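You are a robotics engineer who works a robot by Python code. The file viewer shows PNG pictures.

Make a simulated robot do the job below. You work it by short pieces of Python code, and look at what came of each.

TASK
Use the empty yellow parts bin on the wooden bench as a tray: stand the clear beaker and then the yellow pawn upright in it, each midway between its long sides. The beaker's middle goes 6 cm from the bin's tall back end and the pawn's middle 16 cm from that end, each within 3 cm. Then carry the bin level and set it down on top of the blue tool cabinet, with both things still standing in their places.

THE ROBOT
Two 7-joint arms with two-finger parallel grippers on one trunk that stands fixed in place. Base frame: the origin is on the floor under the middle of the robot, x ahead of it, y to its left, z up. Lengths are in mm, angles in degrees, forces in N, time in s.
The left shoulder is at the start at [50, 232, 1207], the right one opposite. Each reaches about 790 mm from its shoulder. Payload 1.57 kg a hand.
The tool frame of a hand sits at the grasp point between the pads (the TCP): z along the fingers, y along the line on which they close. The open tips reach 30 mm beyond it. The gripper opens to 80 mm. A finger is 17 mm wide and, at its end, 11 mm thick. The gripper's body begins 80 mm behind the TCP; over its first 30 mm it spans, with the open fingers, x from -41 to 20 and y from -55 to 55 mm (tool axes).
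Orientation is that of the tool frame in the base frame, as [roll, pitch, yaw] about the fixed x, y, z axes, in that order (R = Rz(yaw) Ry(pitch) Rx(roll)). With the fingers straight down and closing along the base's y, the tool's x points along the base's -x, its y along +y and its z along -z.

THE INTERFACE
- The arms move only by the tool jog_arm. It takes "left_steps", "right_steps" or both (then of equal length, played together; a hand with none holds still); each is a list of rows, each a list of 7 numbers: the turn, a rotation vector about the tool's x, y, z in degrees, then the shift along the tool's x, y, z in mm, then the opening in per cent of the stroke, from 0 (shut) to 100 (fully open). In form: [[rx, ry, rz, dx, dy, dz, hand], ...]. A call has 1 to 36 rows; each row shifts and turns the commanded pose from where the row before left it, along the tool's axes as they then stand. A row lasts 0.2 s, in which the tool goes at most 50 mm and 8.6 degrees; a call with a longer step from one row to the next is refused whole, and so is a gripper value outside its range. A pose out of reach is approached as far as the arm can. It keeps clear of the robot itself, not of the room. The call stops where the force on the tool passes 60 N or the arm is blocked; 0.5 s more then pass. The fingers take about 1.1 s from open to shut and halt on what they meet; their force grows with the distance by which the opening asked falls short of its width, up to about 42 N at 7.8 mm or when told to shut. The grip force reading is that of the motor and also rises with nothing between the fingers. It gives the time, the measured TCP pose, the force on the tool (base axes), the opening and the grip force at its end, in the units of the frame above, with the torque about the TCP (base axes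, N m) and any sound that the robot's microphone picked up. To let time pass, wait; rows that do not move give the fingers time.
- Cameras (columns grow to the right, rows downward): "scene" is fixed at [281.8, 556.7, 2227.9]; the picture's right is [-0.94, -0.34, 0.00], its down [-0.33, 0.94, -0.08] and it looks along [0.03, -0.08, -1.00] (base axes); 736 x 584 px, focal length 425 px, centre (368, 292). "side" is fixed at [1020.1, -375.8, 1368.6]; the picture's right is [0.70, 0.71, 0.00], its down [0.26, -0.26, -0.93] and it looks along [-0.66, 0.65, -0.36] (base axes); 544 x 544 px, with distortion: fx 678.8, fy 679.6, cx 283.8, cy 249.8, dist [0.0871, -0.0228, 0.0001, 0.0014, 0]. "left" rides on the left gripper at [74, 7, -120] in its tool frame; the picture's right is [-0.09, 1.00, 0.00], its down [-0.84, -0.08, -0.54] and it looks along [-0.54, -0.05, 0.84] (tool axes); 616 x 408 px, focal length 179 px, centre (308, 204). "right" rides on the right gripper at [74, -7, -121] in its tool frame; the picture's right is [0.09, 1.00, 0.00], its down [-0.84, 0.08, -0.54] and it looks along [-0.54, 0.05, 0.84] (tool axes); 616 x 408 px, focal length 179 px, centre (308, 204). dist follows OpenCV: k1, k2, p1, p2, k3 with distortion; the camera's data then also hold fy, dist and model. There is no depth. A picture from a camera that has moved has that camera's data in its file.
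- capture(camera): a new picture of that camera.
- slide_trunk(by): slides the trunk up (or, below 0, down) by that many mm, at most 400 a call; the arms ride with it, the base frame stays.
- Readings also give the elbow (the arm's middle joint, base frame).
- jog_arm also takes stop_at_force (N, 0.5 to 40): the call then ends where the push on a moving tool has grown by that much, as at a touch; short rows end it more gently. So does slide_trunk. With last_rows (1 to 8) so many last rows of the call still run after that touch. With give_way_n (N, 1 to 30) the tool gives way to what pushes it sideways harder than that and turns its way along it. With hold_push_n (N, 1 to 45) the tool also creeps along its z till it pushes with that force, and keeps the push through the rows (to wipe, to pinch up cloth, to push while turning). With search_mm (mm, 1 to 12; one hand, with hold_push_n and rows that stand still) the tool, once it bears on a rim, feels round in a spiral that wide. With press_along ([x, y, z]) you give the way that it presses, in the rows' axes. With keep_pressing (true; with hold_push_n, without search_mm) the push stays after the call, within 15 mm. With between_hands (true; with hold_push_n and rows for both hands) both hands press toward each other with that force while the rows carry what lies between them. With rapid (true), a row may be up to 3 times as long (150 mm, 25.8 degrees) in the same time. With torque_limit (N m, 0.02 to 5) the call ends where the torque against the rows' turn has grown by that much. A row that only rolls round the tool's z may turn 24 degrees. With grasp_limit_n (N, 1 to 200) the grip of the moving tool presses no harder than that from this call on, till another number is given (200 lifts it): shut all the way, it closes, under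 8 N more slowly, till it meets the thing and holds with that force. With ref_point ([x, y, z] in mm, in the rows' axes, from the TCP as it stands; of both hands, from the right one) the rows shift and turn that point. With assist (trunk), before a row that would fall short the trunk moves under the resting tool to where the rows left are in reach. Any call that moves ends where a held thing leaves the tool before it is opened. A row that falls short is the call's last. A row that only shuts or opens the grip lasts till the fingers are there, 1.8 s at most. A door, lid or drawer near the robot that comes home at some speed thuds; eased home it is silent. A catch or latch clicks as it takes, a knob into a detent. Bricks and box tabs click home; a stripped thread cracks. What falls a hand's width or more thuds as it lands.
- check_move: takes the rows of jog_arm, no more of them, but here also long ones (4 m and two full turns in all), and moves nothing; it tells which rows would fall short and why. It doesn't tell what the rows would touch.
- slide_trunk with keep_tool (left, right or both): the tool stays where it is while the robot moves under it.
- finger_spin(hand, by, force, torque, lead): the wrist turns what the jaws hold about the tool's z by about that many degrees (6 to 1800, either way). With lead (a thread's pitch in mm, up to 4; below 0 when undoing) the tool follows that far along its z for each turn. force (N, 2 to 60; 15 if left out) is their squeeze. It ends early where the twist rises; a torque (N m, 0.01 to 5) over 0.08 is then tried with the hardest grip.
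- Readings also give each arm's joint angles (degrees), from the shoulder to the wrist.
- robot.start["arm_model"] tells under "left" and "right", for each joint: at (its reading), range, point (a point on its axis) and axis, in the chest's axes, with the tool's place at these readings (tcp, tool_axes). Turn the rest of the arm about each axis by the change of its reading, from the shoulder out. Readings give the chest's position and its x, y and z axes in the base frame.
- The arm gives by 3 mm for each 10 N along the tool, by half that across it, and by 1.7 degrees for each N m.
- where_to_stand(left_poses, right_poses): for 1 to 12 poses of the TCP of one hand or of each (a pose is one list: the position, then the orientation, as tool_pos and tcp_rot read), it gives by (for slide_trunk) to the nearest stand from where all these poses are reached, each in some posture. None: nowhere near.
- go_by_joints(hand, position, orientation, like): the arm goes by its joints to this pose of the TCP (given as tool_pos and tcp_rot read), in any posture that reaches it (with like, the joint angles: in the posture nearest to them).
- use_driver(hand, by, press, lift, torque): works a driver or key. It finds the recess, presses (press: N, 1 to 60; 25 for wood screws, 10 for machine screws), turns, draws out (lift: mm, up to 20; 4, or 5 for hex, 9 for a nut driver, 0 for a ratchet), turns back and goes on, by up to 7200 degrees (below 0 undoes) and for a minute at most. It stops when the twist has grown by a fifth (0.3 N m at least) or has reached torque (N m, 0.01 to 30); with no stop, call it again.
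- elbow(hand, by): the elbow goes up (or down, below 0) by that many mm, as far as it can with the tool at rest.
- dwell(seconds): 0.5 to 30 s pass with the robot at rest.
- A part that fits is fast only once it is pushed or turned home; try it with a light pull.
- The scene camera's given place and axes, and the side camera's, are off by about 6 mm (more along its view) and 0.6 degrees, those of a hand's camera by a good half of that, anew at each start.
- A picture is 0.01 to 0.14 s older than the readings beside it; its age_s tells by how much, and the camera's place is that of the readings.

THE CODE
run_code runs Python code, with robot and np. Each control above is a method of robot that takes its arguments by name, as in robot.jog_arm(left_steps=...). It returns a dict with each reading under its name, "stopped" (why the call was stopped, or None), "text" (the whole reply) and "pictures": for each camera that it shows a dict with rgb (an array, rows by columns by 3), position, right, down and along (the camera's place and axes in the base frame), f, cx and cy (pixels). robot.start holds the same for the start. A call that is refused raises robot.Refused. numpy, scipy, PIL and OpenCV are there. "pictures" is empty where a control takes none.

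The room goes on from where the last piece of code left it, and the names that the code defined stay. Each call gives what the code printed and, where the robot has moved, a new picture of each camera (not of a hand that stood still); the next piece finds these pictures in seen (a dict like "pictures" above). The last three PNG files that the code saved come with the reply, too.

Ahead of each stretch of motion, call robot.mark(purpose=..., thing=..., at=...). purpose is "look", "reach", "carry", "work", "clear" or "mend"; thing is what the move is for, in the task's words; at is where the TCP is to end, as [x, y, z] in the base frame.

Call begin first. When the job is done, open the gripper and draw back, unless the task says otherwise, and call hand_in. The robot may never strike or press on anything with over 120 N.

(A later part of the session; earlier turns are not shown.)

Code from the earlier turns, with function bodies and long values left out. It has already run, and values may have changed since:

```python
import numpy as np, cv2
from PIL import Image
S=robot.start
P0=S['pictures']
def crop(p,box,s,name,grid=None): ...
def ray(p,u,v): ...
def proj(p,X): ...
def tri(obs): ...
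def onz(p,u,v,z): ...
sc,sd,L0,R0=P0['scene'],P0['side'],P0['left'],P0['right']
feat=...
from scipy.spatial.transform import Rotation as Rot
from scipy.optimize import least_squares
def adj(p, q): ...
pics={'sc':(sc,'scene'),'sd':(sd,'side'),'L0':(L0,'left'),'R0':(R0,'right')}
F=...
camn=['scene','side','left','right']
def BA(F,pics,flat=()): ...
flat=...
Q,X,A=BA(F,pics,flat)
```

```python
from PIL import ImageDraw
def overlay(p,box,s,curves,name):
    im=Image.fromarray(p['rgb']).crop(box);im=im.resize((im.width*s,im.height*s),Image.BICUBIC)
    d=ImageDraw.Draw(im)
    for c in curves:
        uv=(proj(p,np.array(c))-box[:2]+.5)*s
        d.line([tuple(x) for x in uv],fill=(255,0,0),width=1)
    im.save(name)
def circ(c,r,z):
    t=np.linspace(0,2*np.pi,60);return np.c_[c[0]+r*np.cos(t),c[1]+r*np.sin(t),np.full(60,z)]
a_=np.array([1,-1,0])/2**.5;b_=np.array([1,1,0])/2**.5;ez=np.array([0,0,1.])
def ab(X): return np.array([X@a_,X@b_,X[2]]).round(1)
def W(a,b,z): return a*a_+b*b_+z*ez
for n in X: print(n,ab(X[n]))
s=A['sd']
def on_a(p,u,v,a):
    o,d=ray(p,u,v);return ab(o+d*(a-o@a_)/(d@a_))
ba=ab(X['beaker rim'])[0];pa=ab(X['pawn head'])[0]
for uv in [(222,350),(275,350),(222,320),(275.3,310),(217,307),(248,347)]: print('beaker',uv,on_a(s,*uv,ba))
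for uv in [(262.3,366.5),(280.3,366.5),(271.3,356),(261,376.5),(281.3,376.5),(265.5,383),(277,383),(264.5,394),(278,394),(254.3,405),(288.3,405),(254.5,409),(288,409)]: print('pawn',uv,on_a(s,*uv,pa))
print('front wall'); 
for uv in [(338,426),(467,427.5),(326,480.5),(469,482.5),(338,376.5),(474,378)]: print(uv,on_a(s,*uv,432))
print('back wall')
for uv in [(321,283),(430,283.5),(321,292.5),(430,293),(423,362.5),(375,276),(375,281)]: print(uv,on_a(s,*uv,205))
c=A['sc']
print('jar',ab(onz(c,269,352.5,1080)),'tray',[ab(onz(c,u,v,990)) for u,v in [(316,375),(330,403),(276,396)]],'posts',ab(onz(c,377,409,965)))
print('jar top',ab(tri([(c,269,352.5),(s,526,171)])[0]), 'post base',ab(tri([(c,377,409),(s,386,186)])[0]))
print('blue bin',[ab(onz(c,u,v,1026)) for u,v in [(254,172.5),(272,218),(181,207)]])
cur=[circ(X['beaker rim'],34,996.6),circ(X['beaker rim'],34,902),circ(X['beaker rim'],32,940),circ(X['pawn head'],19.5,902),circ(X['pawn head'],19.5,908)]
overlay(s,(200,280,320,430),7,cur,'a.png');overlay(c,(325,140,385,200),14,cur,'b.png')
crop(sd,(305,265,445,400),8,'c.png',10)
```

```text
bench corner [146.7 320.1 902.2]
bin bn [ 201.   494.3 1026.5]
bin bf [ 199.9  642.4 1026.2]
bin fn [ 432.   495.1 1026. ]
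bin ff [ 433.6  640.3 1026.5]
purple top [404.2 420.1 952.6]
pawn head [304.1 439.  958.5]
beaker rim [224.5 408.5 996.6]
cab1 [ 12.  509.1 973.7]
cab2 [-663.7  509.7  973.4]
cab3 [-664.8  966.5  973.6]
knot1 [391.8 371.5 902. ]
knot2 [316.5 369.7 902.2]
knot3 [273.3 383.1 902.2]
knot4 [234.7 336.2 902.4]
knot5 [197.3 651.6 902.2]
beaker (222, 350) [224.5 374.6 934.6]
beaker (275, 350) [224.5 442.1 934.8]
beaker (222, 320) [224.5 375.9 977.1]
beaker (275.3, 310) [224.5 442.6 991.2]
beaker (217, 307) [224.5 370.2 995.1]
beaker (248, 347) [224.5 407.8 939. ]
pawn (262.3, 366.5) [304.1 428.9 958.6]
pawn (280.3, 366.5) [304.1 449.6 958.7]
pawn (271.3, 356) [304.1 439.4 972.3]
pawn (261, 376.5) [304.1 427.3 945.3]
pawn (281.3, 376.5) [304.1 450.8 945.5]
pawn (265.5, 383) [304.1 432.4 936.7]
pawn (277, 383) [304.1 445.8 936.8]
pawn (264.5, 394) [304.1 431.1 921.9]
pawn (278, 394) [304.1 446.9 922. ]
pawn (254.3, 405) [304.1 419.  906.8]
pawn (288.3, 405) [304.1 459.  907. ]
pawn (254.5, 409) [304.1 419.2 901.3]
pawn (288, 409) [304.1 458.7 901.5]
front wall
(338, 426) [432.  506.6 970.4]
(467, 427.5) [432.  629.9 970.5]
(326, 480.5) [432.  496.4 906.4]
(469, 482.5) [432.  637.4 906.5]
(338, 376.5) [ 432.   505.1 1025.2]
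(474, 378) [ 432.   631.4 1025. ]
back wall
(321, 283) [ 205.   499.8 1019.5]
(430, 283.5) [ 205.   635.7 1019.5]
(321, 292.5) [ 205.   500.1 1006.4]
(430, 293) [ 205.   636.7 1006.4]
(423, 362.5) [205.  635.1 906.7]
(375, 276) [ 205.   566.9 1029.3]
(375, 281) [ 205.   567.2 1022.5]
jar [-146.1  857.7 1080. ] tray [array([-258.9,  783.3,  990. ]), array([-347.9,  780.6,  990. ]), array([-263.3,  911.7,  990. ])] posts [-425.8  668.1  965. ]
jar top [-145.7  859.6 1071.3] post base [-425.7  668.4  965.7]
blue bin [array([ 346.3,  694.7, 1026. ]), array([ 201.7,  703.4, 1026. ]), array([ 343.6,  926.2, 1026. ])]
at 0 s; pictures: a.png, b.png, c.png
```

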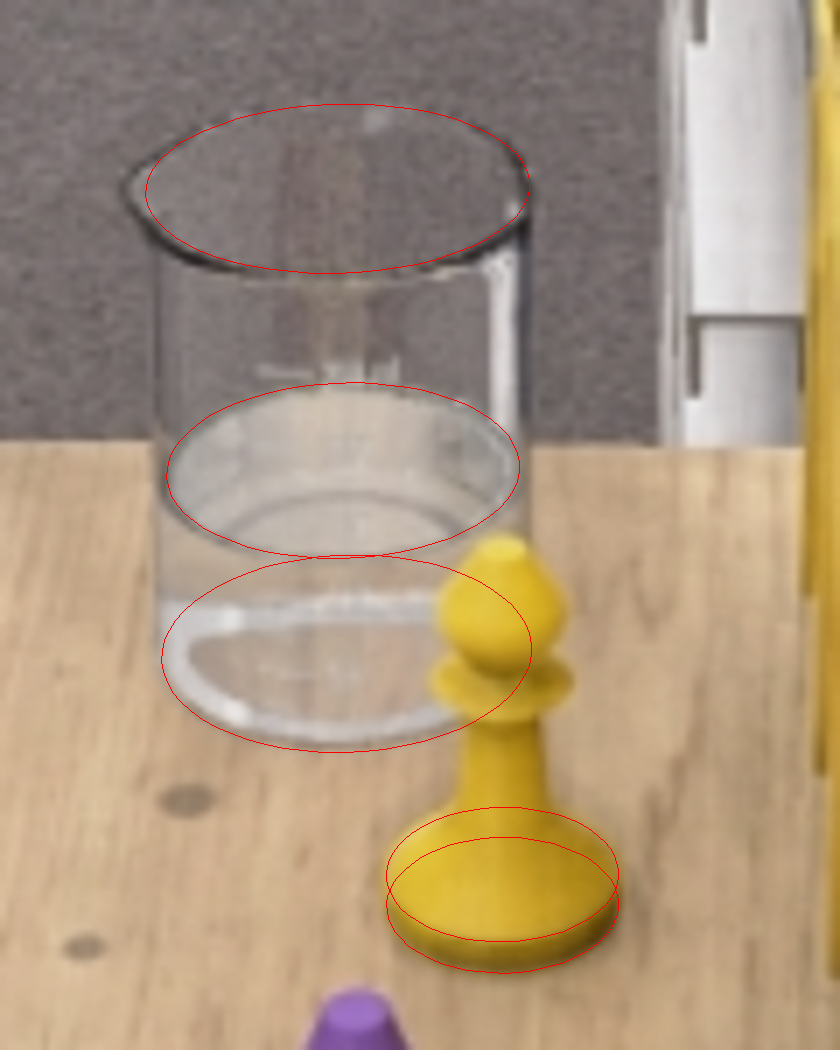

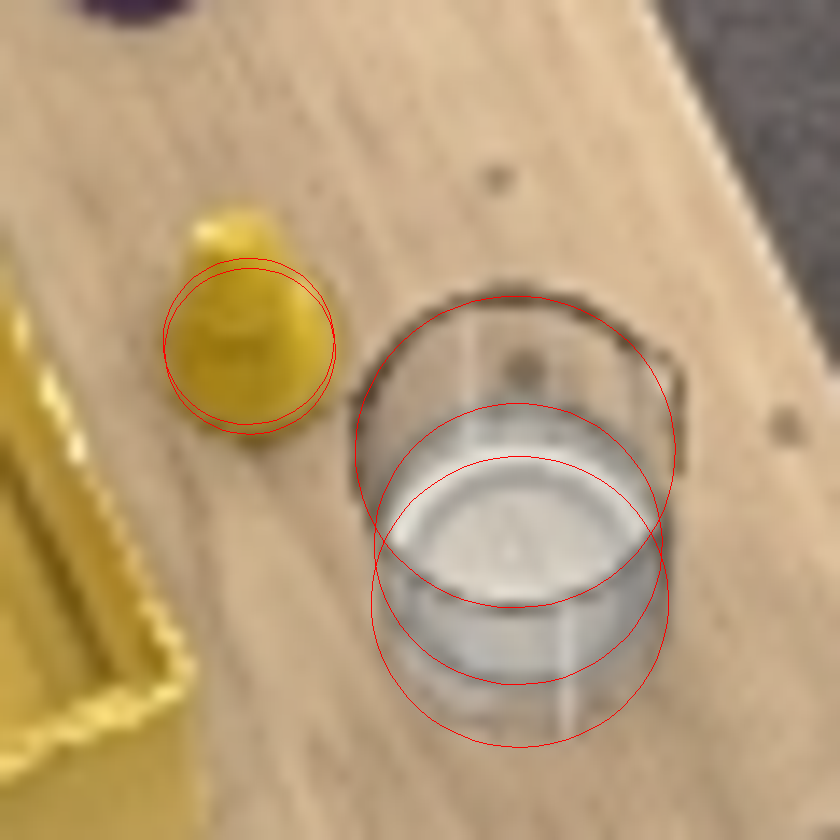

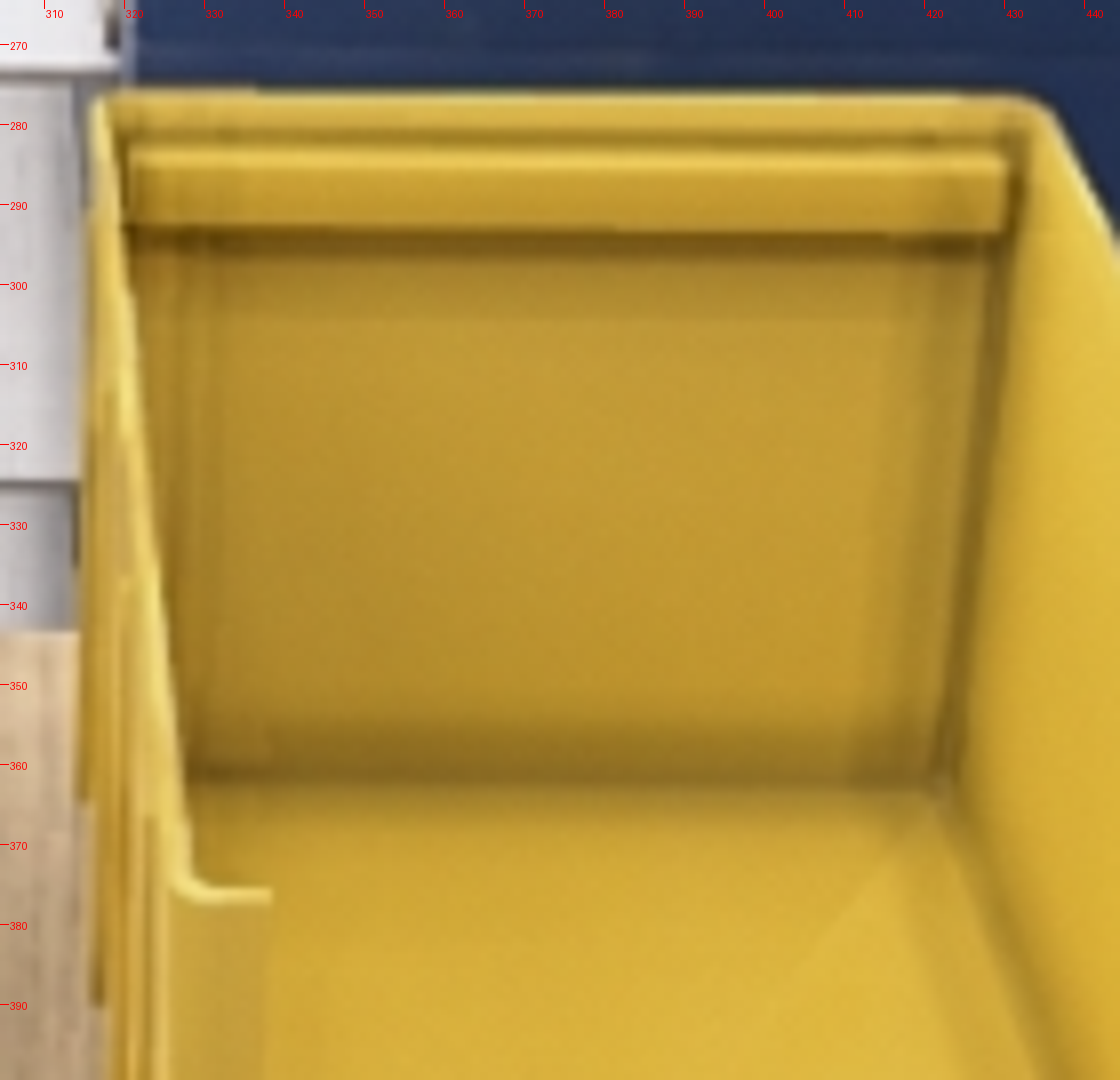

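```python
from scipy.interpolate import PchipInterpolator
def Rtool(yaw,tilt=0):
    # fingers down, leaning outward (along heading yaw) by tilt
    return Rot.from_euler('z',yaw,degrees=True)*Rot.from_euler('y',-tilt,degrees=True)*Rot.from_matrix(np.diag([-1.,1,-1]))
def pose6(p,R): return list(map(float,p))+list(map(float,R.as_euler('xyz',degrees=True)))
def cur(r): return np.array(r['left_tool_pos']),Rot.from_euler('xyz',r['left_tcp_rot'],degrees=True)
def rows_from(p0,R0,poses):
    rows=[]
    for p,R,h in poses:
        rv=(R0.inv()*R).as_rotvec(degrees=True);d=R0.inv().apply(np.array(p)-p0)
        rows.append([*map(float,rv),*map(float,d),float(h)]);p0,R0=np.array(p),R
    return rows
p0,Rr0=cur(S)
tests={'beaker pick':(W(224.5,408.5,972),Rtool(0)),'beaker up':(W(224.5,408.5,1120),Rtool(0)),'beaker over':(W(260,568,1120),Rtool(-45)),'beaker place':(W(260,568,976),Rtool(-45)),
'bin grip':(W(290,495,985),Rtool(-45)),'bin up':(W(290,495,1090),Rtool(-45)),'bin mid':(W(50,530,1090),Rtool(-45)),'bin over':(W(-190,567,1090),Rtool(-45)),'bin place':(W(-190,567,1048),Rtool(-45)),'clear':(W(-190,567,1170),Rtool(-45))}
for t in (12,16,20,24):
    tests[f'pawn pick{t}']=(W(304,439,965),Rtool(-20,t));tests[f'pawn up{t}']=(W(304,439,1110),Rtool(-20,t));tests[f'pawn over{t}']=(W(360,568,1110),Rtool(-45,t));tests[f'pawn place{t}']=(W(360,568,969),Rtool(-45,t))
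for k,(p,R) in tests.items():
    r=robot.check_move(left_steps=rows_from(p0,Rr0,[(p,R,100)]));print(k,p.round(),r['text'])
print(r.keys())
# row convention probe
print(robot.check_move(left_steps=[[0,0,90,-700,0,0,100]])['text'])
print(robot.check_move(left_steps=[[0,0,90,-300,0,0,100]])['text'])
print(robot.check_move(left_steps=[[0,0,-90,-300,0,0,100]])['text'])
crop(R0,(305,195,385,275),12,'a.png',5);crop(L0,(245,210,345,290),11,'b.png',5)
```

```text
and would fall short: row 1 (row 1: joint 1, 2 at its end (1 is at the shoulder); short by 38.0 mm and 0.0 degrees; another posture of the arm reaches the last pose; with assist the robot looks for a place from which the rows are in reach)
beaker up [ 448.  130. 1120.] left hand would fall short: row 1 (row 1: joint 1, 2 at its end (1 is at the shoulder); short by 13.0 mm and 0.0 degrees; another posture of the arm reaches the last pose; with assist the robot looks for a place from which the rows are in reach)
beaker over [ 585.  218. 1120.] left hand would fall short: row 1 (row 1: joint 1, 7 at its end (1 is at the shoulder); short by 92.0 mm and 11.0 degrees; another posture of the arm reaches the last pose; with assist the robot looks for a place from which the rows are in reach)
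beaker place [585. 218. 976.] left hand would fall short: row 1 (row 1: joint 1, 7 at its end (1 is at the shoulder); short by 108.0 mm and 11.0 degrees; another posture of the arm reaches the last pose; with assist the robot looks for a place from which the rows are in reach)
bin grip [555. 145. 985.] left hand would fall short: row 1 (row 1: joint 1, 2 at its end (1 is at the shoulder); short by 98.0 mm and 10.0 degrees; another posture of the arm reaches the last pose; with assist the robot looks for a place from which the rows are in reach)
bin up [ 555.  145. 1090.] left hand would fall short: row 1 (row 1: joint 1, 2 at its end (1 is at the shoulder); short by 82.0 mm and 10.0 degrees; another posture of the arm reaches the last pose; with assist the robot looks for a place from which the rows are in reach)
bin mid [ 410.  339. 1090.] left hand would fall short: row 1 (row 1: joint 1, 7 at its end (1 is at the shoulder); short by 46.0 mm and 9.0 degrees; another posture of the arm reaches the last pose; with assist the robot looks for a place from which the rows are in reach)
bin over [ 267.  535. 1090.] left hand would fall short: row 1 (row 1: joint 6, 7 at its end (1 is at the shoulder); short by 147.0 mm and 21.0 degrees; another posture of the arm reaches the last pose; with assist the robot looks for a place from which the rows are in reach)
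bin place [ 267.  535. 1048.] left hand would fall short: row 1 (row 1: joint 6, 7 at its end (1 is at the shoulder); short by 159.0 mm and 21.0 degrees; another posture of the arm reaches the last pose; with assist the robot looks for a place from which the rows are in reach)
clear [ 267.  535. 1170.] left hand would fall short: row 1 (row 1: joint 6, 7 at its end (1 is at the shoulder); short by 137.0 mm and 23.0 degrees; another posture of the arm reaches the last pose; with assist the robot looks for a place from which the rows are in reach)
pawn pick12 [525.  95. 965.] left hand would fall short: row 1 (row 1: joint 1, 2 at its end (1 is at the shoulder); short by 91.0 mm and 5.0 degrees; another posture of the arm reaches the last pose; with assist the robot looks for a place from which the rows are in reach)
pawn up12 [ 525.   95. 1110.] left hand would fall short: row 1 (row 1: joint 1, 2 at its end (1 is at the shoulder); short by 63.0 mm and 4.0 degrees; another posture of the arm reaches the last pose; with assist the robot looks for a place from which the rows are in reach)
pawn over12 [ 656.  147. 1110.] left hand would fall short: row 1 (row 1: joint 1, 2, 7 at its end (1 is at the shoulder); short by 132.0 mm and 12.0 degrees; the last pose is in reach with the trunk moved by 50.0 mm; with assist the robot looks for a place from which the rows are in reach)
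pawn place12 [656. 147. 969.] left hand would fall short: row 1 (row 1: joint 1, 2 at its end (1 is at the shoulder); short by 150.0 mm and 14.0 degrees; another posture of the arm reaches the last pose; with assist the robot looks for a place from which the rows are in reach)
pawn pick16 [525.  95. 965.] left hand would fall short: row 1 (row 1: joint 1, 2 at its end (1 is at the shoulder); short by 80.0 mm and 5.0 degrees; another posture of the arm reaches the last pose; with assist the robot looks for a place from which the rows are in reach)
pawn up16 [ 525.   95. 1110.] left hand would fall short: row 1 (row 1: joint 1, 2 at its end (1 is at the shoulder); short by 49.0 mm and 3.0 degrees; another posture of the arm reaches the last pose; with assist the robot looks for a place from which the rows are in reach)
pawn over16 [ 656.  147. 1110.] left hand would fall short: row 1 (row 1: joint 1, 2, 7 at its end (1 is at the shoulder); short by 119.0 mm and 12.0 degrees; another posture of the arm reaches the last pose; with assist the robot looks for a place from which the rows are in reach)
pawn place16 [656. 147. 969.] left hand would fall short: row 1 (row 1: joint 1, 2, 7 at its end (1 is at the shoulder); short by 138.0 mm and 13.0 degrees; another posture of the arm reaches the last pose; with assist the robot looks for a place from which the rows are in reach)
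pawn pick20 [525.  95. 965.] left hand would fall short: row 1 (row 1: joint 1, 2 at its end (1 is at the shoulder); short by 70.0 mm and 4.0 degrees; another posture of the arm reaches the last pose; with assist the robot looks for a place from which the rows are in reach)
pawn up20 [ 525.   95. 1110.] left hand would fall short: row 1 (row 1: joint 1, 2 at its end (1 is at the shoulder); short by 35.0 mm and 2.0 degrees; another posture of the arm reaches the last pose; with assist the robot looks for a place from which the rows are in reach)
pawn over20 [ 656.  147. 1110.] left hand would fall short: row 1 (row 1: joint 1, 2, 7 at its end (1 is at the shoulder); short by 113.0 mm and 12.0 degrees; another posture of the arm reaches the last pose; with assist the robot looks for a place from which the rows are in reach)
pawn place20 [656. 147. 969.] left hand would fall short: row 1 (row 1: joint 1, 2, 7 at its end (1 is at the shoulder); short by 125.0 mm and 12.0 degrees; another posture of the arm reaches the last pose; with assist the robot looks for a place from which the rows are in reach)
pawn pick24 [525.  95. 965.] left hand would fall short: row 1 (row 1: joint 1, 2 at its end (1 is at the shoulder); short by 60.0 mm and 4.0 degrees; another posture of the arm reaches the last pose; with assist the robot looks for a place from which the rows are in reach)
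pawn up24 [ 525.   95. 1110.] left hand would fall short: row 1 (row 1: joint 1, 2 at its end (1 is at the shoulder); short by 19.0 mm and 1.0 degrees; another posture of the arm reaches the last pose; with assist the robot looks for a place from which the rows are in reach)
pawn over24 [ 656.  147. 1110.] left hand would fall short: row 1 (row 1: joint 1, 7 at its end (1 is at the shoulder); short by 107.0 mm and 12.0 degrees; another posture of the arm reaches the last pose; with assist the robot looks for a place from which the rows are in reach)
pawn place24 [656. 147. 969.] left hand would fall short: row 1 (row 1: joint 1, 2, 7 at its end (1 is at the shoulder); short by 121.0 mm and 12.0 degrees; another posture of the arm reaches the last pose; with assist the robot looks for a place from which the rows are in reach)
dict_keys(['stopped', 'text', 'left hand would fall short', 'pictures'])
left hand would fall short: row 1 (row 1: joint 6, 7 at its end (1 is at the shoulder); short by 453.0 mm and 59.0 degrees; no clear posture reaches the last pose from here; with assist the robot looks for a place from which the rows are in reach)
left hand would fall short: row 1 (row 1: joint 6, 7 at its end (1 is at the shoulder); short by 148.0 mm and 45.0 degrees; another posture of the arm reaches the last pose; with assist the robot looks for a place from which the rows are in reach)
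left hand would fall short: row 1 (row 1: joint 2, 6 at its end (1 is at the shoulder); short by 9.0 mm and 2.0 degrees; another posture of the arm reaches the last pose; with assist the robot looks for a place from which the rows are in reach)
at 0 s; pictures: scene, side, a.png, b.png
```

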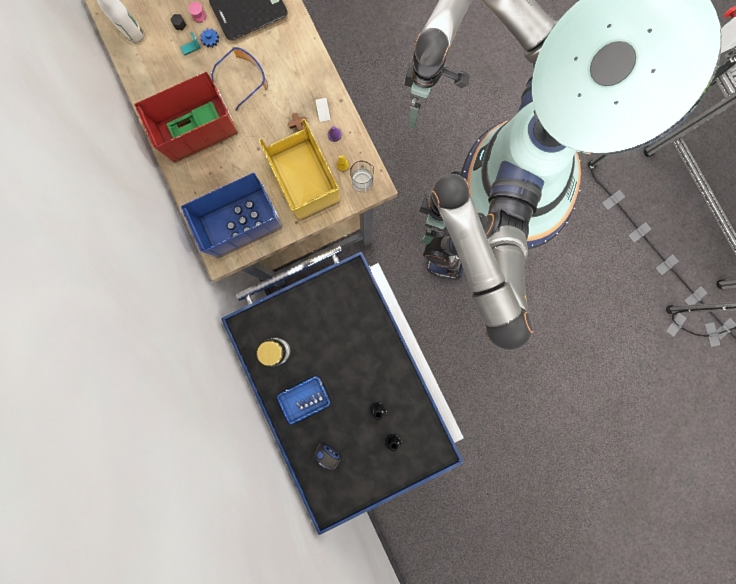

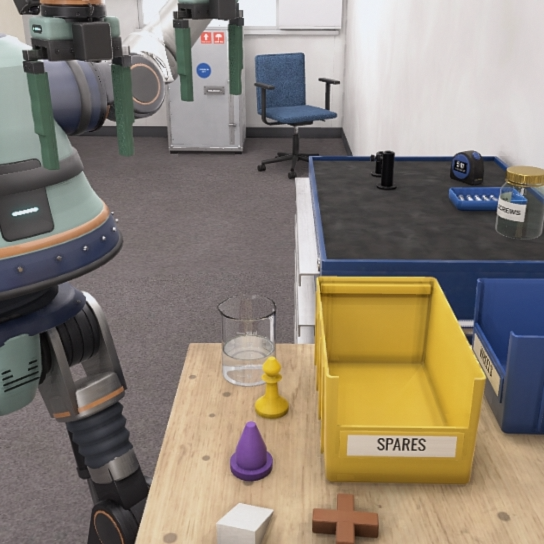

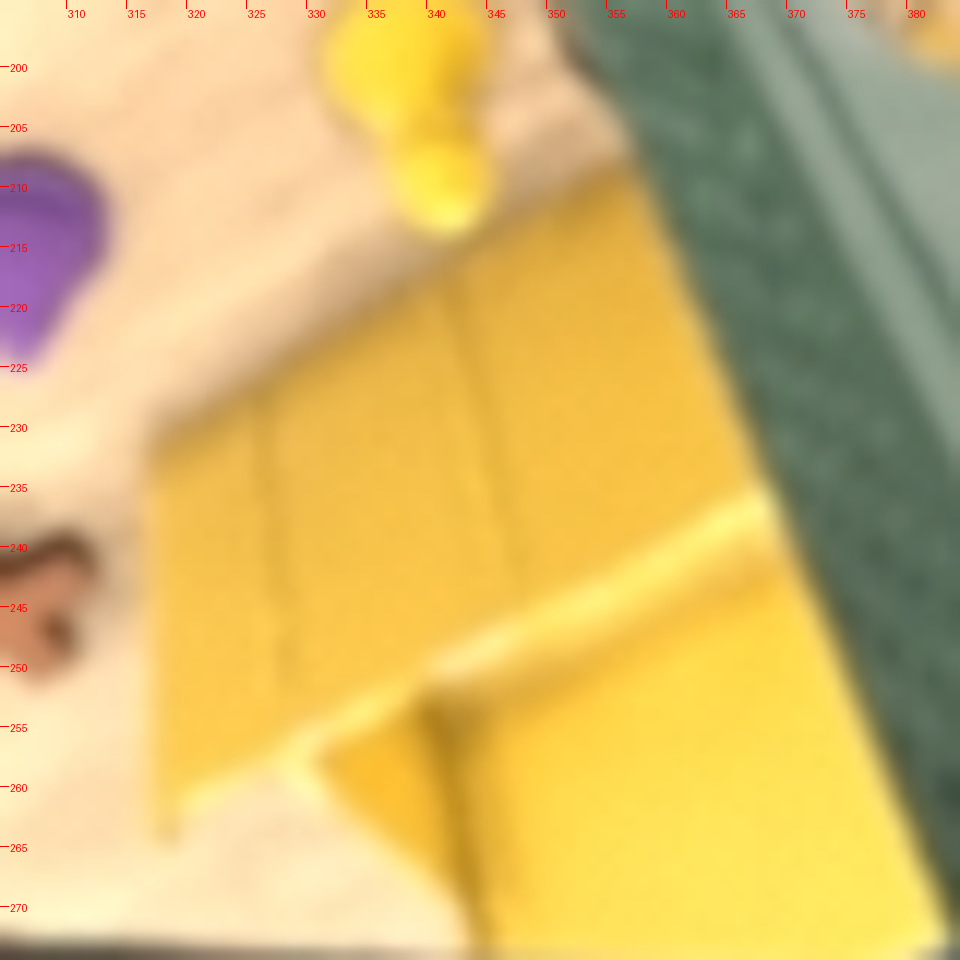

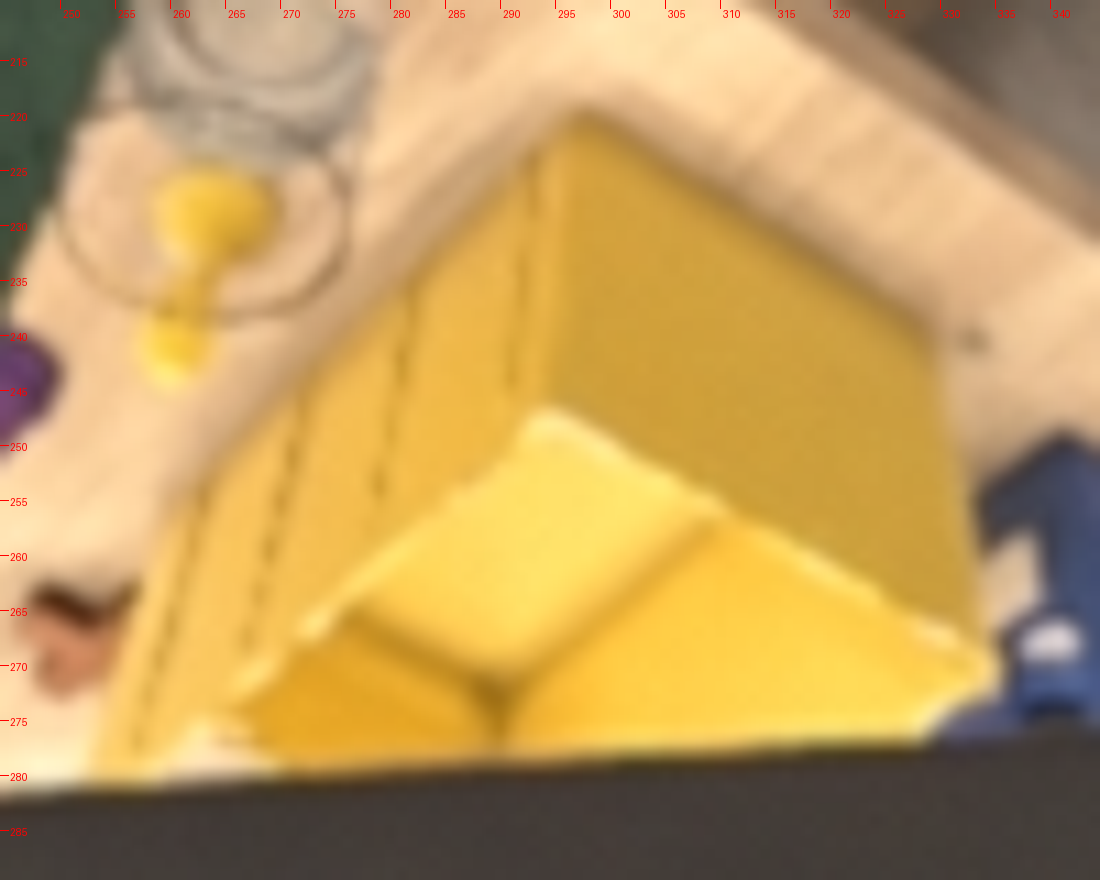

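```python
M=S['arm_model']['left'];q0=np.array(M['at']);lim=np.array(M['range']);PT=np.array(M['point']);AX=np.array(M['axis']);AX/=np.linalg.norm(AX,axis=1)[:,None]
TA=np.array(M['tool_axes']).T
def fk(q,ch=1207.):
    R=np.eye(3);t=np.zeros(3);pts=[]
    for i in range(7):
        pts.append(R@PT[i]+t)
        Ri=Rot.from_rotvec(AX[i]*np.radians(q[i]-q0[i])).as_matrix()
        t=t+R@(PT[i]-Ri@PT[i]);R=R@Ri
    o=np.array([0,0,ch])
    return R@np.array(M['tcp'])+t+o,Rot.from_matrix(R@TA),np.array(pts)+o
mid=lim.mean(1);half=(lim[:,1]-lim[:,0])/2
def ik(p,R,qi,w=.3,ch=1207.,qref=None,wr=0.02):
    def r(q):
        P,RR,_=fk(q,ch)
        e=np.r_[P-p,(R.inv()*RR).as_rotvec(degrees=True)*4,w*((q-mid)/half)**3]
        return e if qref is None else np.r_[e,wr*(q-qref)]
    o=least_squares(r,np.clip(qi,lim[:,0]+1,lim[:,1]-1),bounds=(lim[:,0],lim[:,1]))
    return o.x,np.linalg.norm(o.fun[:6])
qn=np.array([90,50,-70,90,0,60,0.])
rng=np.random.default_rng(0)
p,R=W(224.5,408.5,1070),Rtool(0)
sols=[]
for i in range(25):
    q,e=ik(p,R,rng.uniform(lim[:,0],lim[:,1]))
    if e<1 and not any(np.abs(q-s_).max()<8 for s_ in sols): sols.append(q);print(q.round(),fk(q)[2][3].round())
print('flip')
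sols2=[]
for i in range(25):
    q,e=ik(p,Rtool(180),rng.uniform(lim[:,0],lim[:,1]))
    if e<1 and not any(np.abs(q-s_).max()<8 for s_ in sols2): sols2.append(q);print(q.round(),fk(q)[2][3].round())
def on_b(p,u,v,b):
    o,d=ray(p,u,v);return ab(o+d*(b-o@b_)/(d@b_))
print('ribs',[on_b(A['R0'],*uv,493) for uv in [(326.3,228),(328.5,251),(342.5,218),(348,243)]],[on_b(A['L0'],*uv,493) for uv in [(293,224),(291,244),(282,237),(279,254),(272,247),(267,267),(263,255),(257,277)]])
```

```text
[ 109.   32. -102.   96.  -74.   87. -118.] [ 296.  372. 1290.]
[ 108.   32. -100.   96.  105.  -88.   62.] [ 298.  374. 1283.]
flip
[ 111.   32. -103.   96.  -73.   86.   62.] [ 295.  371. 1294.]
[ 107.   33.  -99.   96.  104.  -89. -118.] [ 299.  374. 1279.]
ribs [array([387.6, 493. , 916.9]), array([ 390.1,  493. , 1007.2]), array([328.6, 493. , 916.4]), array([ 331.5,  493. , 1015.6])] [array([216.3, 493. , 918.8]), array([ 215.1,  493. , 1006. ]), array([273.2, 493. , 931.2]), array([ 273.3,  493. , 1001.7]), array([330.5, 493. , 932.7]), array([ 333.6,  493. , 1010.8]), array([388.4, 493. , 928.1]), array([ 388.7,  493. , 1015.1])]
at 0 s; pictures: none, as the robot has not moved
```

```python
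def seq(flip,tilt=20):
    Fz=Rot.from_euler('z',180*flip,degrees=True)
    L=[('pre',W(224.5,408.5,1070),Rtool(0)),('pick',W(224.5,408.5,972),Rtool(0)),('up',W(224.5,408.5,1120),Rtool(0)),('over',W(260,568,1120),Rtool(-45)),('place',W(260,568,976),Rtool(-45)),
    ('pawn pre',W(304,439,1060),Rtool(-20,tilt)),('pawn pick',W(304,439,965),Rtool(-20,tilt)),('pawn up',W(304,439,1110),Rtool(-20,tilt)),('pawn over',W(360,568,1110),Rtool(-45,tilt)),('pawn place',W(360,568,969),Rtool(-45,tilt)),
    ('bin grip',W(290,495,985),Rtool(-45)),('bin up',W(290,495,1090),Rtool(-45)),('bin mid',W(50,530,1090),Rtool(-45)),('bin over',W(-190,567,1090),Rtool(-45)),('bin place',W(-190,567,1048),Rtool(-45)),('clear',W(-190,567,1170),Rtool(-45))]
    return [(n,p,R*Fz) for n,p,R in L]
for flip,qi in [(0,sols[0]),(0,sols[1]),(1,sols2[0])]:
    q=qi;print('flip',flip)
    for n,p,R in seq(flip):
        q,e=ik(p,R,q,w=.6);print(f'{n:10s}',q.round(),round(e,1),fk(q)[2][3].round())
```

```text
flip 0
pre        [ 109.   32. -102.   96.  -74.   87. -118.] 0.0 [ 296.  372. 1290.]
pick       [  95.   33. -101.   98.  -87.   81. -116.] 0.0 [ 308.  375. 1226.]
up         [ 116.   31. -102.   93.  -68.   91. -120.] 0.0 [ 288.  367. 1319.]
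over       [ 101.   31.  -86.   73.  -90.   98. -172.] 67.0 [ 307.  367. 1260.]
place      [  96.   31. -105.   75.  -90.   77. -172.] 56.7 [ 312.  367. 1230.]
pawn pre   [ 102.   30.  -97.   94.  -94.   74. -135.] 0.0 [ 309.  364. 1260.]
pawn pick  [  91.   30. -100.   94. -105.   67. -132.] 0.0 [ 315.  363. 1208.]
pawn up    [ 108.   29.  -96.   91.  -88.   78. -138.] 0.0 [ 304.  360. 1287.]
pawn over  [ 101.   26.  -93.   68.  -90.   72. -172.] 62.9 [ 318.  344. 1260.]
pawn place [  94.   25. -108.   67.  -90.   53. -172.] 54.4 [ 325.  337. 1221.]
bin grip   [  92.   24.  -96.   73.  -90.   84. -172.] 26.1 [ 326.  335. 1215.]
bin up     [  97.   24.  -83.   72.  -90.   99. -172.] 30.6 [ 325.  332. 1242.]
bin mid    [  78.   62.  -56.  110.  -90.  115. -172.] 40.0 [ 201.  485. 1186.]
bin over   [  98.   96.  -78.  127.  -88.  115. -172.] 142.9 [  40.  527. 1210.]
bin place  [  -9.  147.  -54.  129. -114.    4. -172.] 106.7 [  98.  406. 1441.]
clear      [  14.  147.  -30.  137.  -90.   50. -172.] 170.4 [   7.  401. 1445.]
flip 0
pre        [ 108.   32. -100.   96.  105.  -88.   62.] 0.0 [ 298.  374. 1283.]
pick       [ 93.  33. -98.  98.  91. -83.  64.] 0.0 [ 307.  377. 1216.]
up         [ 114.   31. -100.   93.  111.  -92.   60.] 0.0 [ 290.  368. 1312.]
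over       [106.  21. -98.  46. 102. -99. -20.] 0.0 [ 322.  318. 1282.]
place      [ 89.  25. -92.  53.  90. -87. -16.] 0.0 [ 326.  337. 1199.]
pawn pre   [ 98.  31. -91.  94.  83. -78.  44.] 0.0 [ 311.  365. 1243.]
pawn pick  [ 83.  31. -88.  94.  69. -74.  45.] 0.0 [ 311.  365. 1173.]
pawn up    [105.  30. -92.  91.  90. -80.  42.] 0.0 [ 307.  361. 1276.]
pawn over  [ 97.  13. -78.  34.  91. -85. -23.] 0.0 [ 339.  280. 1245.]
pawn place [ 80.  15. -73.  40.  81. -73. -23.] 0.0 [ 336.  292. 1163.]
bin grip   [ 91.  22. -95.  64.  93. -87.  -3.] 0.0 [ 331.  322. 1211.]
bin up     [105.  20. -98.  60. 104. -94.  -5.] 0.0 [ 325.  313. 1276.]
bin mid    [112.  67. -99. 104. 101. -99.  -7.] 0.0 [ 175.  495. 1254.]
bin over   [ 38. 118. -41. 105. 111. -85. -49.] 0.0 [ -16.  498. 1318.]
bin place  [ 40. 116. -48. 107. 107. -80. -48.] 0.0 [ -14.  504. 1304.]
clear      [ 31. 123. -26.  98. 119. -95. -52.] 0.0 [ -13.  485. 1347.]
flip 1
pre        [ 111.   32. -103.   96.  -73.   86.   62.] 0.0 [ 295.  371. 1294.]
pick       [  95.   33. -102.   98.  -87.   81.   64.] 0.0 [ 308.  375. 1227.]
up         [ 118.   31. -104.   93.  -67.   89.   59.] 0.0 [ 286.  365. 1325.]
over       [ 109.   20. -105.   46.  -72.   96.  -21.] 0.0 [ 320.  316. 1292.]
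place      [ 91.  24. -99.  53. -84.  85. -17.] 0.0 [ 326.  336. 1211.]
pawn pre   [101.  30. -96.  94. -94.  75.  45.] 0.0 [ 309.  364. 1257.]
pawn pick  [  88.   30.  -96.   94. -107.   69.   47.] 0.0 [ 314.  364. 1196.]
pawn up    [108.  29. -96.  91. -87.  78.  42.] 0.0 [ 304.  360. 1288.]
pawn over  [100.  13. -89.  34. -79.  81. -24.] 0.0 [ 337.  281. 1258.]
pawn place [ 85.  16. -86.  40. -88.  69. -23.] 0.0 [ 337.  295. 1181.]
bin grip   [  94.   21. -100.   64.  -83.   84.   -3.] 0.0 [ 331.  320. 1224.]
bin up     [ 107.   19. -104.   60.  -72.   91.   -6.] 0.0 [ 323.  311. 1288.]
bin mid    [ 113.   67. -101.  104.  -79.   98.   -8.] 0.0 [ 175.  495. 1257.]
bin over   [ 33. 121. -39. 105. -65.  81. -50.] 0.0 [ -13.  491. 1335.]
bin place  [ 33. 119. -45. 107. -69.  75. -49.] 0.0 [  -9.  497. 1323.]
clear      [ 28. 126. -27.  98. -58.  92. -54.] 0.0 [ -12.  476. 1361.]
at 0 s; pictures: none, as the robot has not moved
```

```python
Fz=Rot.from_euler('z',180,degrees=True)
def RT(yaw,tilt=0): return Rtool(yaw,tilt)*Fz
ppre=W(224.5,408.5,1085)
qg,e=ik(ppre,RT(0),np.array([108,32,-100,96,-76,88,62.]),qref=np.array([108,32,-98,96,-76,88,62.]));print(qg.round(1),e)
for s_ in np.linspace(0,1,11):
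    q=q0+(qg-q0)*s_;P,R,pts=fk(q)
    print(round(s_,1),'tcp',P.round(),'z',R.apply([0,0,1]).round(2),'cam',(P+R.apply([74,7,-120])).round(),'elb',pts[3].round(),'wr',pts[5].round())
print(pose6(ppre,RT(0)))
```

```text
[108.7  32.3 -98.3  95.3 -74.1  90.4  62. ] 0.0005656590299070542
0.0 tcp [ 221.  268. 1239.] z [ 0. -0. -1.] cam [ 147.  275. 1359.] elb [  23.  465. 1387.] wr [ 221.  268. 1449.]
0.1 tcp [ 241.  296. 1236.] z [ 0.06 -0.18 -0.98] cam [ 164.  292. 1354.] elb [  13.  493. 1340.] wr [ 228.  334. 1442.]
0.2 tcp [ 264.  315. 1223.] z [ 0.11 -0.34 -0.93] cam [ 197.  307. 1347.] elb [  19.  513. 1292.] wr [ 241.  387. 1419.]
0.3 tcp [ 290.  320. 1203.] z [ 0.11 -0.47 -0.87] cam [ 243.  317. 1336.] elb [  40.  524. 1248.] wr [ 266.  419. 1387.]
0.4 tcp [ 319.  309. 1181.] z [ 0.08 -0.56 -0.82] cam [ 298.  315. 1320.] elb [  73.  526. 1212.] wr [ 301.  427. 1353.]
0.5 tcp [ 349.  282. 1159.] z [ 0.03 -0.61 -0.79] cam [ 357.  297. 1299.] elb [ 117.  519. 1190.] wr [ 343.  410. 1326.]
0.6 tcp [ 375.  245. 1140.] z [-0.04 -0.6  -0.8 ] cam [ 411.  262. 1275.] elb [ 164.  503. 1182.] wr [ 383.  370. 1308.]
0.7 tcp [ 395.  203. 1123.] z [-0.1  -0.53 -0.84] cam [ 455.  216. 1250.] elb [ 210.  480. 1190.] wr [ 416.  314. 1299.]
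0.8 tcp [ 411.  165. 1107.] z [-0.12 -0.41 -0.91] cam [ 486.  171. 1226.] elb [ 250.  449. 1212.] wr [ 437.  250. 1297.]
0.9 tcp [ 427.  139. 1093.] z [-0.09 -0.22 -0.97] cam [ 507.  138. 1209.] elb [ 280.  413. 1246.] wr [ 446.  186. 1296.]
1.0 tcp [ 448.  130. 1085.] z [ 0. -0. -1.] cam [ 522.  123. 1205.] elb [ 297.  373. 1288.] wr [ 448.  130. 1295.]
[447.59859249108456, 130.10764773832477, 1085.0, 180.0, 0.0, 1.2722218725854067e-14]
at 0 s; pictures: none, as the robot has not moved
```

```python
def show(r):
    print('stopped',r['stopped'],'t',r['time_s'],'pos',r['left_tool_pos'],ab(np.array(r['left_tool_pos'])),'rot',r['left_tcp_rot'],'F',r['left_contact_force'],'M',r['left_moment'],'open',r['left_opening'],'grip',r['left_finger_force'],'q',r['left_joint angles'],'chest',r['chest position'])
robot.mark(purpose='reach',thing='clear beaker',at=[447.6,130.1,972])
r=robot.go_by_joints(hand='left',position=[float(x) for x in ppre],orientation=[180,0,0],like=[float(x) for x in qg])
print(r['text'])
```

```text
Traceback (most recent call last):
  File "code9", line 5, in <module>
    r=robot.go_by_joints(hand='left',position=[float(x) for x in ppre],orientation=[180,0,0],like=[float(x) for x in qg])
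Refused: it found no way there; nothing moved
at 0 s; pictures: scene, side
```

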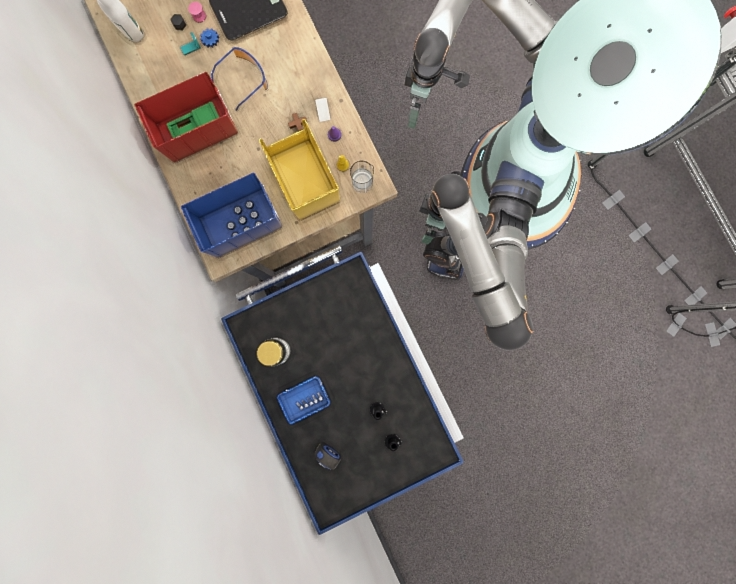

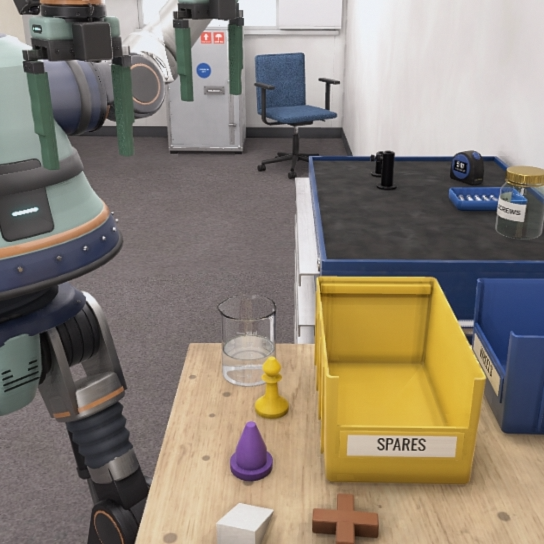

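```python
def interp(p0,R0,p1,R1,n,rv=None,h=100):
    rv=(R0.inv()*R1).as_rotvec(degrees=True) if rv is None else np.array(rv,float)
    return [(p0+(p1-p0)*s,R0*Rot.from_rotvec(rv*s,degrees=True),h) for s in np.linspace(0,1,n+1)[1:]]
for nm,pp in [('pre',ppre),('pick',W(224.5,408.5,972)),('y+60',ppre+[0,60,20]),('y+120',ppre+[-30,120,40])]:
    print(nm,robot.where_to_stand(left_poses=[pose6(pp,RT(0))])['text'])
    for sg in (1,-1):
        rows=rows_from(p0,Rr0,interp(p0,Rr0,pp,None,24,rv=[0,0,sg*180]))
        print(nm,sg,robot.check_move(left_steps=rows)['text'])
```

```text
pre by: 0.0
pre 1 left hand would fall short: row 10, 11, 12, 13, 14, 15, 16, 17, 18, 19, 20, 21, 22, 23, 24 (row 10: joint 1, 7 at its end (1 is at the shoulder); short by 12.0 mm and 7.0 degrees; another posture of the arm reaches the last pose; with assist the robot looks for a place from which the rows are in reach)
pre -1 left hand would fall short: row 24 (row 24: joint 1, 2 at its end (1 is at the shoulder); short by 8.0 mm and 4.0 degrees; another posture of the arm reaches the last pose; with assist the robot looks for a place from which the rows are in reach)
pick by: 0.0
pick 1 left hand would fall short: row 9, 10, 11, 12, 13, 14, 15, 16, 17, 18, 19, 20, 21, 22, 23, 24 (row 9: joint 1, 7 at its end (1 is at the shoulder); short by 5.0 mm and 2.0 degrees; another posture of the arm reaches the last pose; with assist the robot looks for a place from which the rows are in reach)
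pick -1 left hand would fall short: row 22, 23, 24 (row 22: joint 1, 2 at its end (1 is at the shoulder); short by 7.0 mm and 3.0 degrees; another posture of the arm reaches the last pose; with assist the robot looks for a place from which the rows are in reach)
y+60 by: 0.0
y+60 1 left hand would fall short: row 9, 10, 11, 12, 13, 14, 15, 16, 17, 18, 19, 20, 21, 22, 23, 24 (row 9: joint 1, 6, 7 at its end (1 is at the shoulder); short by 7.0 mm and 4.0 degrees; another posture of the arm reaches the last pose; with assist the robot looks for a place from which the rows are in reach)
y+60 -1 every row is in reach
y+120 by: 0.0
y+120 1 left hand would fall short: row 9, 10, 11, 12, 13, 14, 15, 16, 17, 18, 19, 20, 21, 22, 23, 24 (row 9: joint 6, 7 at its end (1 is at the shoulder); short by 9.0 mm and 7.0 degrees; another posture of the arm reaches the last pose; with assist the robot looks for a place from which the rows are in reach)
y+120 -1 every row is in reach
at 0 s; pictures: scene, side
```

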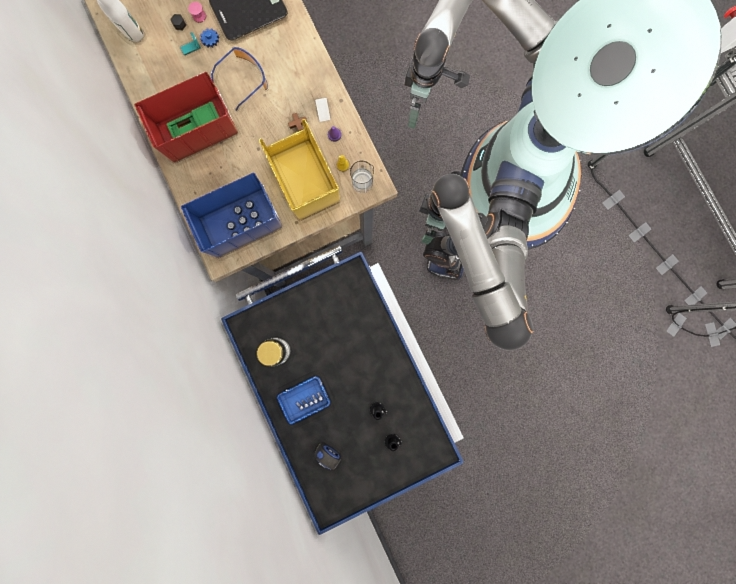

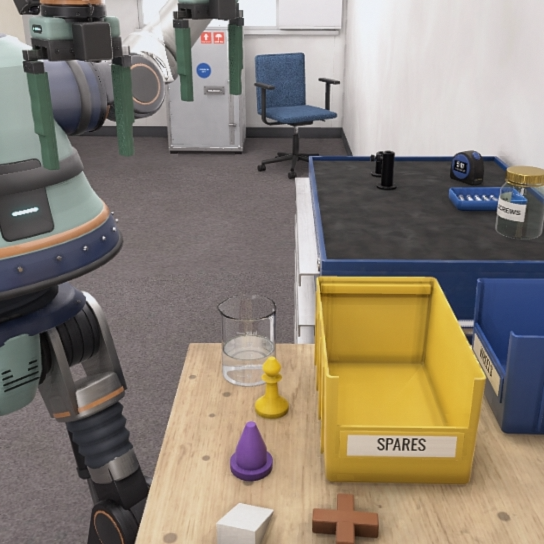

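```python
robot.mark(purpose='reach',thing='clear beaker',at=[447.6,130.1,972])
r=None
for off in ([0,30,5],[-10,60,20],[-25,90,35]):
    pp=ppre+off
    qg,e=ik(pp,RT(0),np.array([108,32,-100,96,-76,88,62.]),qref=np.array([104,38,-94,96,-80,90,62.]));print(pp,qg.round(1),e)
    try:
        r=robot.go_by_joints(hand='left',position=[float(x) for x in pp],orientation=[180,0,0],like=[float(x) for x in qg]);break
    except robot.Refused as ex: print(ex)
if r: print(r['text'])
```

```text
[ 447.59859249  160.10764774 1090.        ] [106.   37.3 -93.8  96.8 -76.7  94.4  59.5] 0.0009095430788860887
time_s: 4.2
left_tool_pos: [446.2, 160.1, 1089.0]
left_tcp_rot: [-179.8, 0.1, 0.3]
left_contact_force: [0.3, 0.8, 0.3]
left_moment: [0.02, -0.01, -0.02]
left_opening: 79.8
left_finger_force: 0.0
left_joint angles: [104.4, 37.3, -91.4, 96.6, -77.7, 96.2, 60.1]
left_elbow: [289.3, 395.2, 1265.6]
right_tool_pos: [346.0, -6.5, 1213.3]
right_tcp_rot: [179.9, -0.1, -179.9]
right_contact_force: [-0.2, -0.7, 1.0]
right_moment: [0.01, 0.02, -0.02]
right_opening: 80.0
right_finger_force: 0.0
right_joint angles: [116.3, 12.7, -77.9, 92.0, -62.8, 105.5, -94.1]
right_elbow: [311.4, -277.5, 1339.0]
trunk travel left (down, up): [-375.0, 68.0]
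chest position: [-0.4, -0.0, 1204.7]
chest axes: [[1.0, 0.0, 0.0002], [0.0, 1.0, -0.0002], [-0.0002, 0.0002, 1.0]]
at 4 s; pictures: scene, left, side
```

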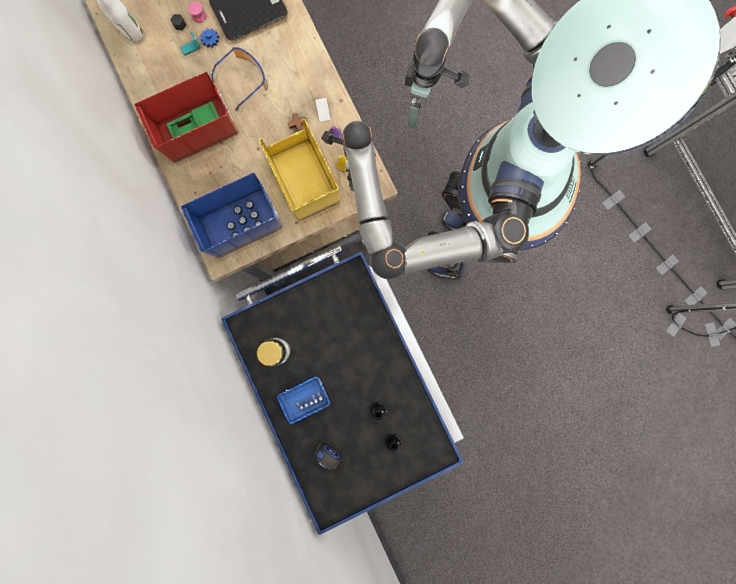

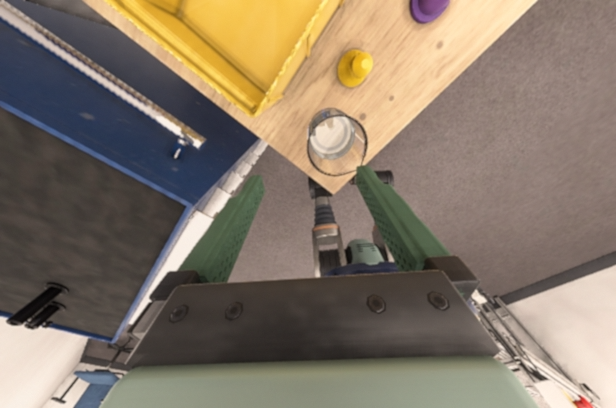

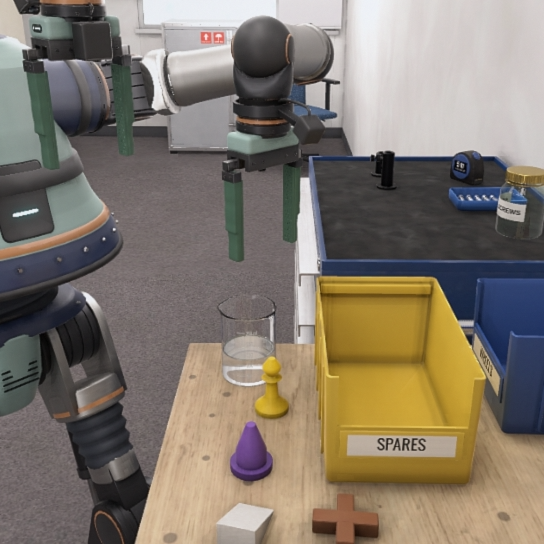

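```python
L1=seen['left'];sd1=seen['side'];r1=r
l=adj(L1,Q['left'])
cur_=[circ(X['beaker rim'],34,996.6),circ(X['beaker rim'],34,902),circ(X['pawn head'],20,906),circ(X['pawn head'],10.5,958.5)]
binrim=[W(199.5,494,1026),W(433,494,1026),W(433,642,1026),W(199.5,642,1026),W(199.5,494,1026)]
overlay(l,(230,0,460,200),5,cur_+[binrim[:2],[binrim[0],W(199.5,600,1026)]],'a.png')
crop(L1,(230,0,460,200),5,'b.png',10)
p,R=cur(r)
fing=[]
for sg in (1,-1):
    fing.append([p+R.apply(v) for v in [(-8.5,sg*40,30),(8.5,sg*40,30),(8.5,sg*51,30),(-8.5,sg*51,30),(-8.5,sg*40,30)]])
overlay(adj(sd1,Q['side']),(200,110,340,280),6,fing,'c.png')
for n in ['knot1','knot2','knot3','knot4','bench corner','bin bn','purple top','pawn head','cab1']: print(n,proj(l,X[n]).round(1))
```

```text
knot1 [432.5  56.2]
knot2 [386.6 106.5]
knot3 [359. 124.]
knot4 [360.1 160.6]
bench corner [331.8 198.3]
bin bn [254.4 127.8]
purple top [448.5  -5.4]
pawn head [358.5  75.9]
cab1 [194.1 211.4]
at 4 s; pictures: a.png, b.png, c.png
```

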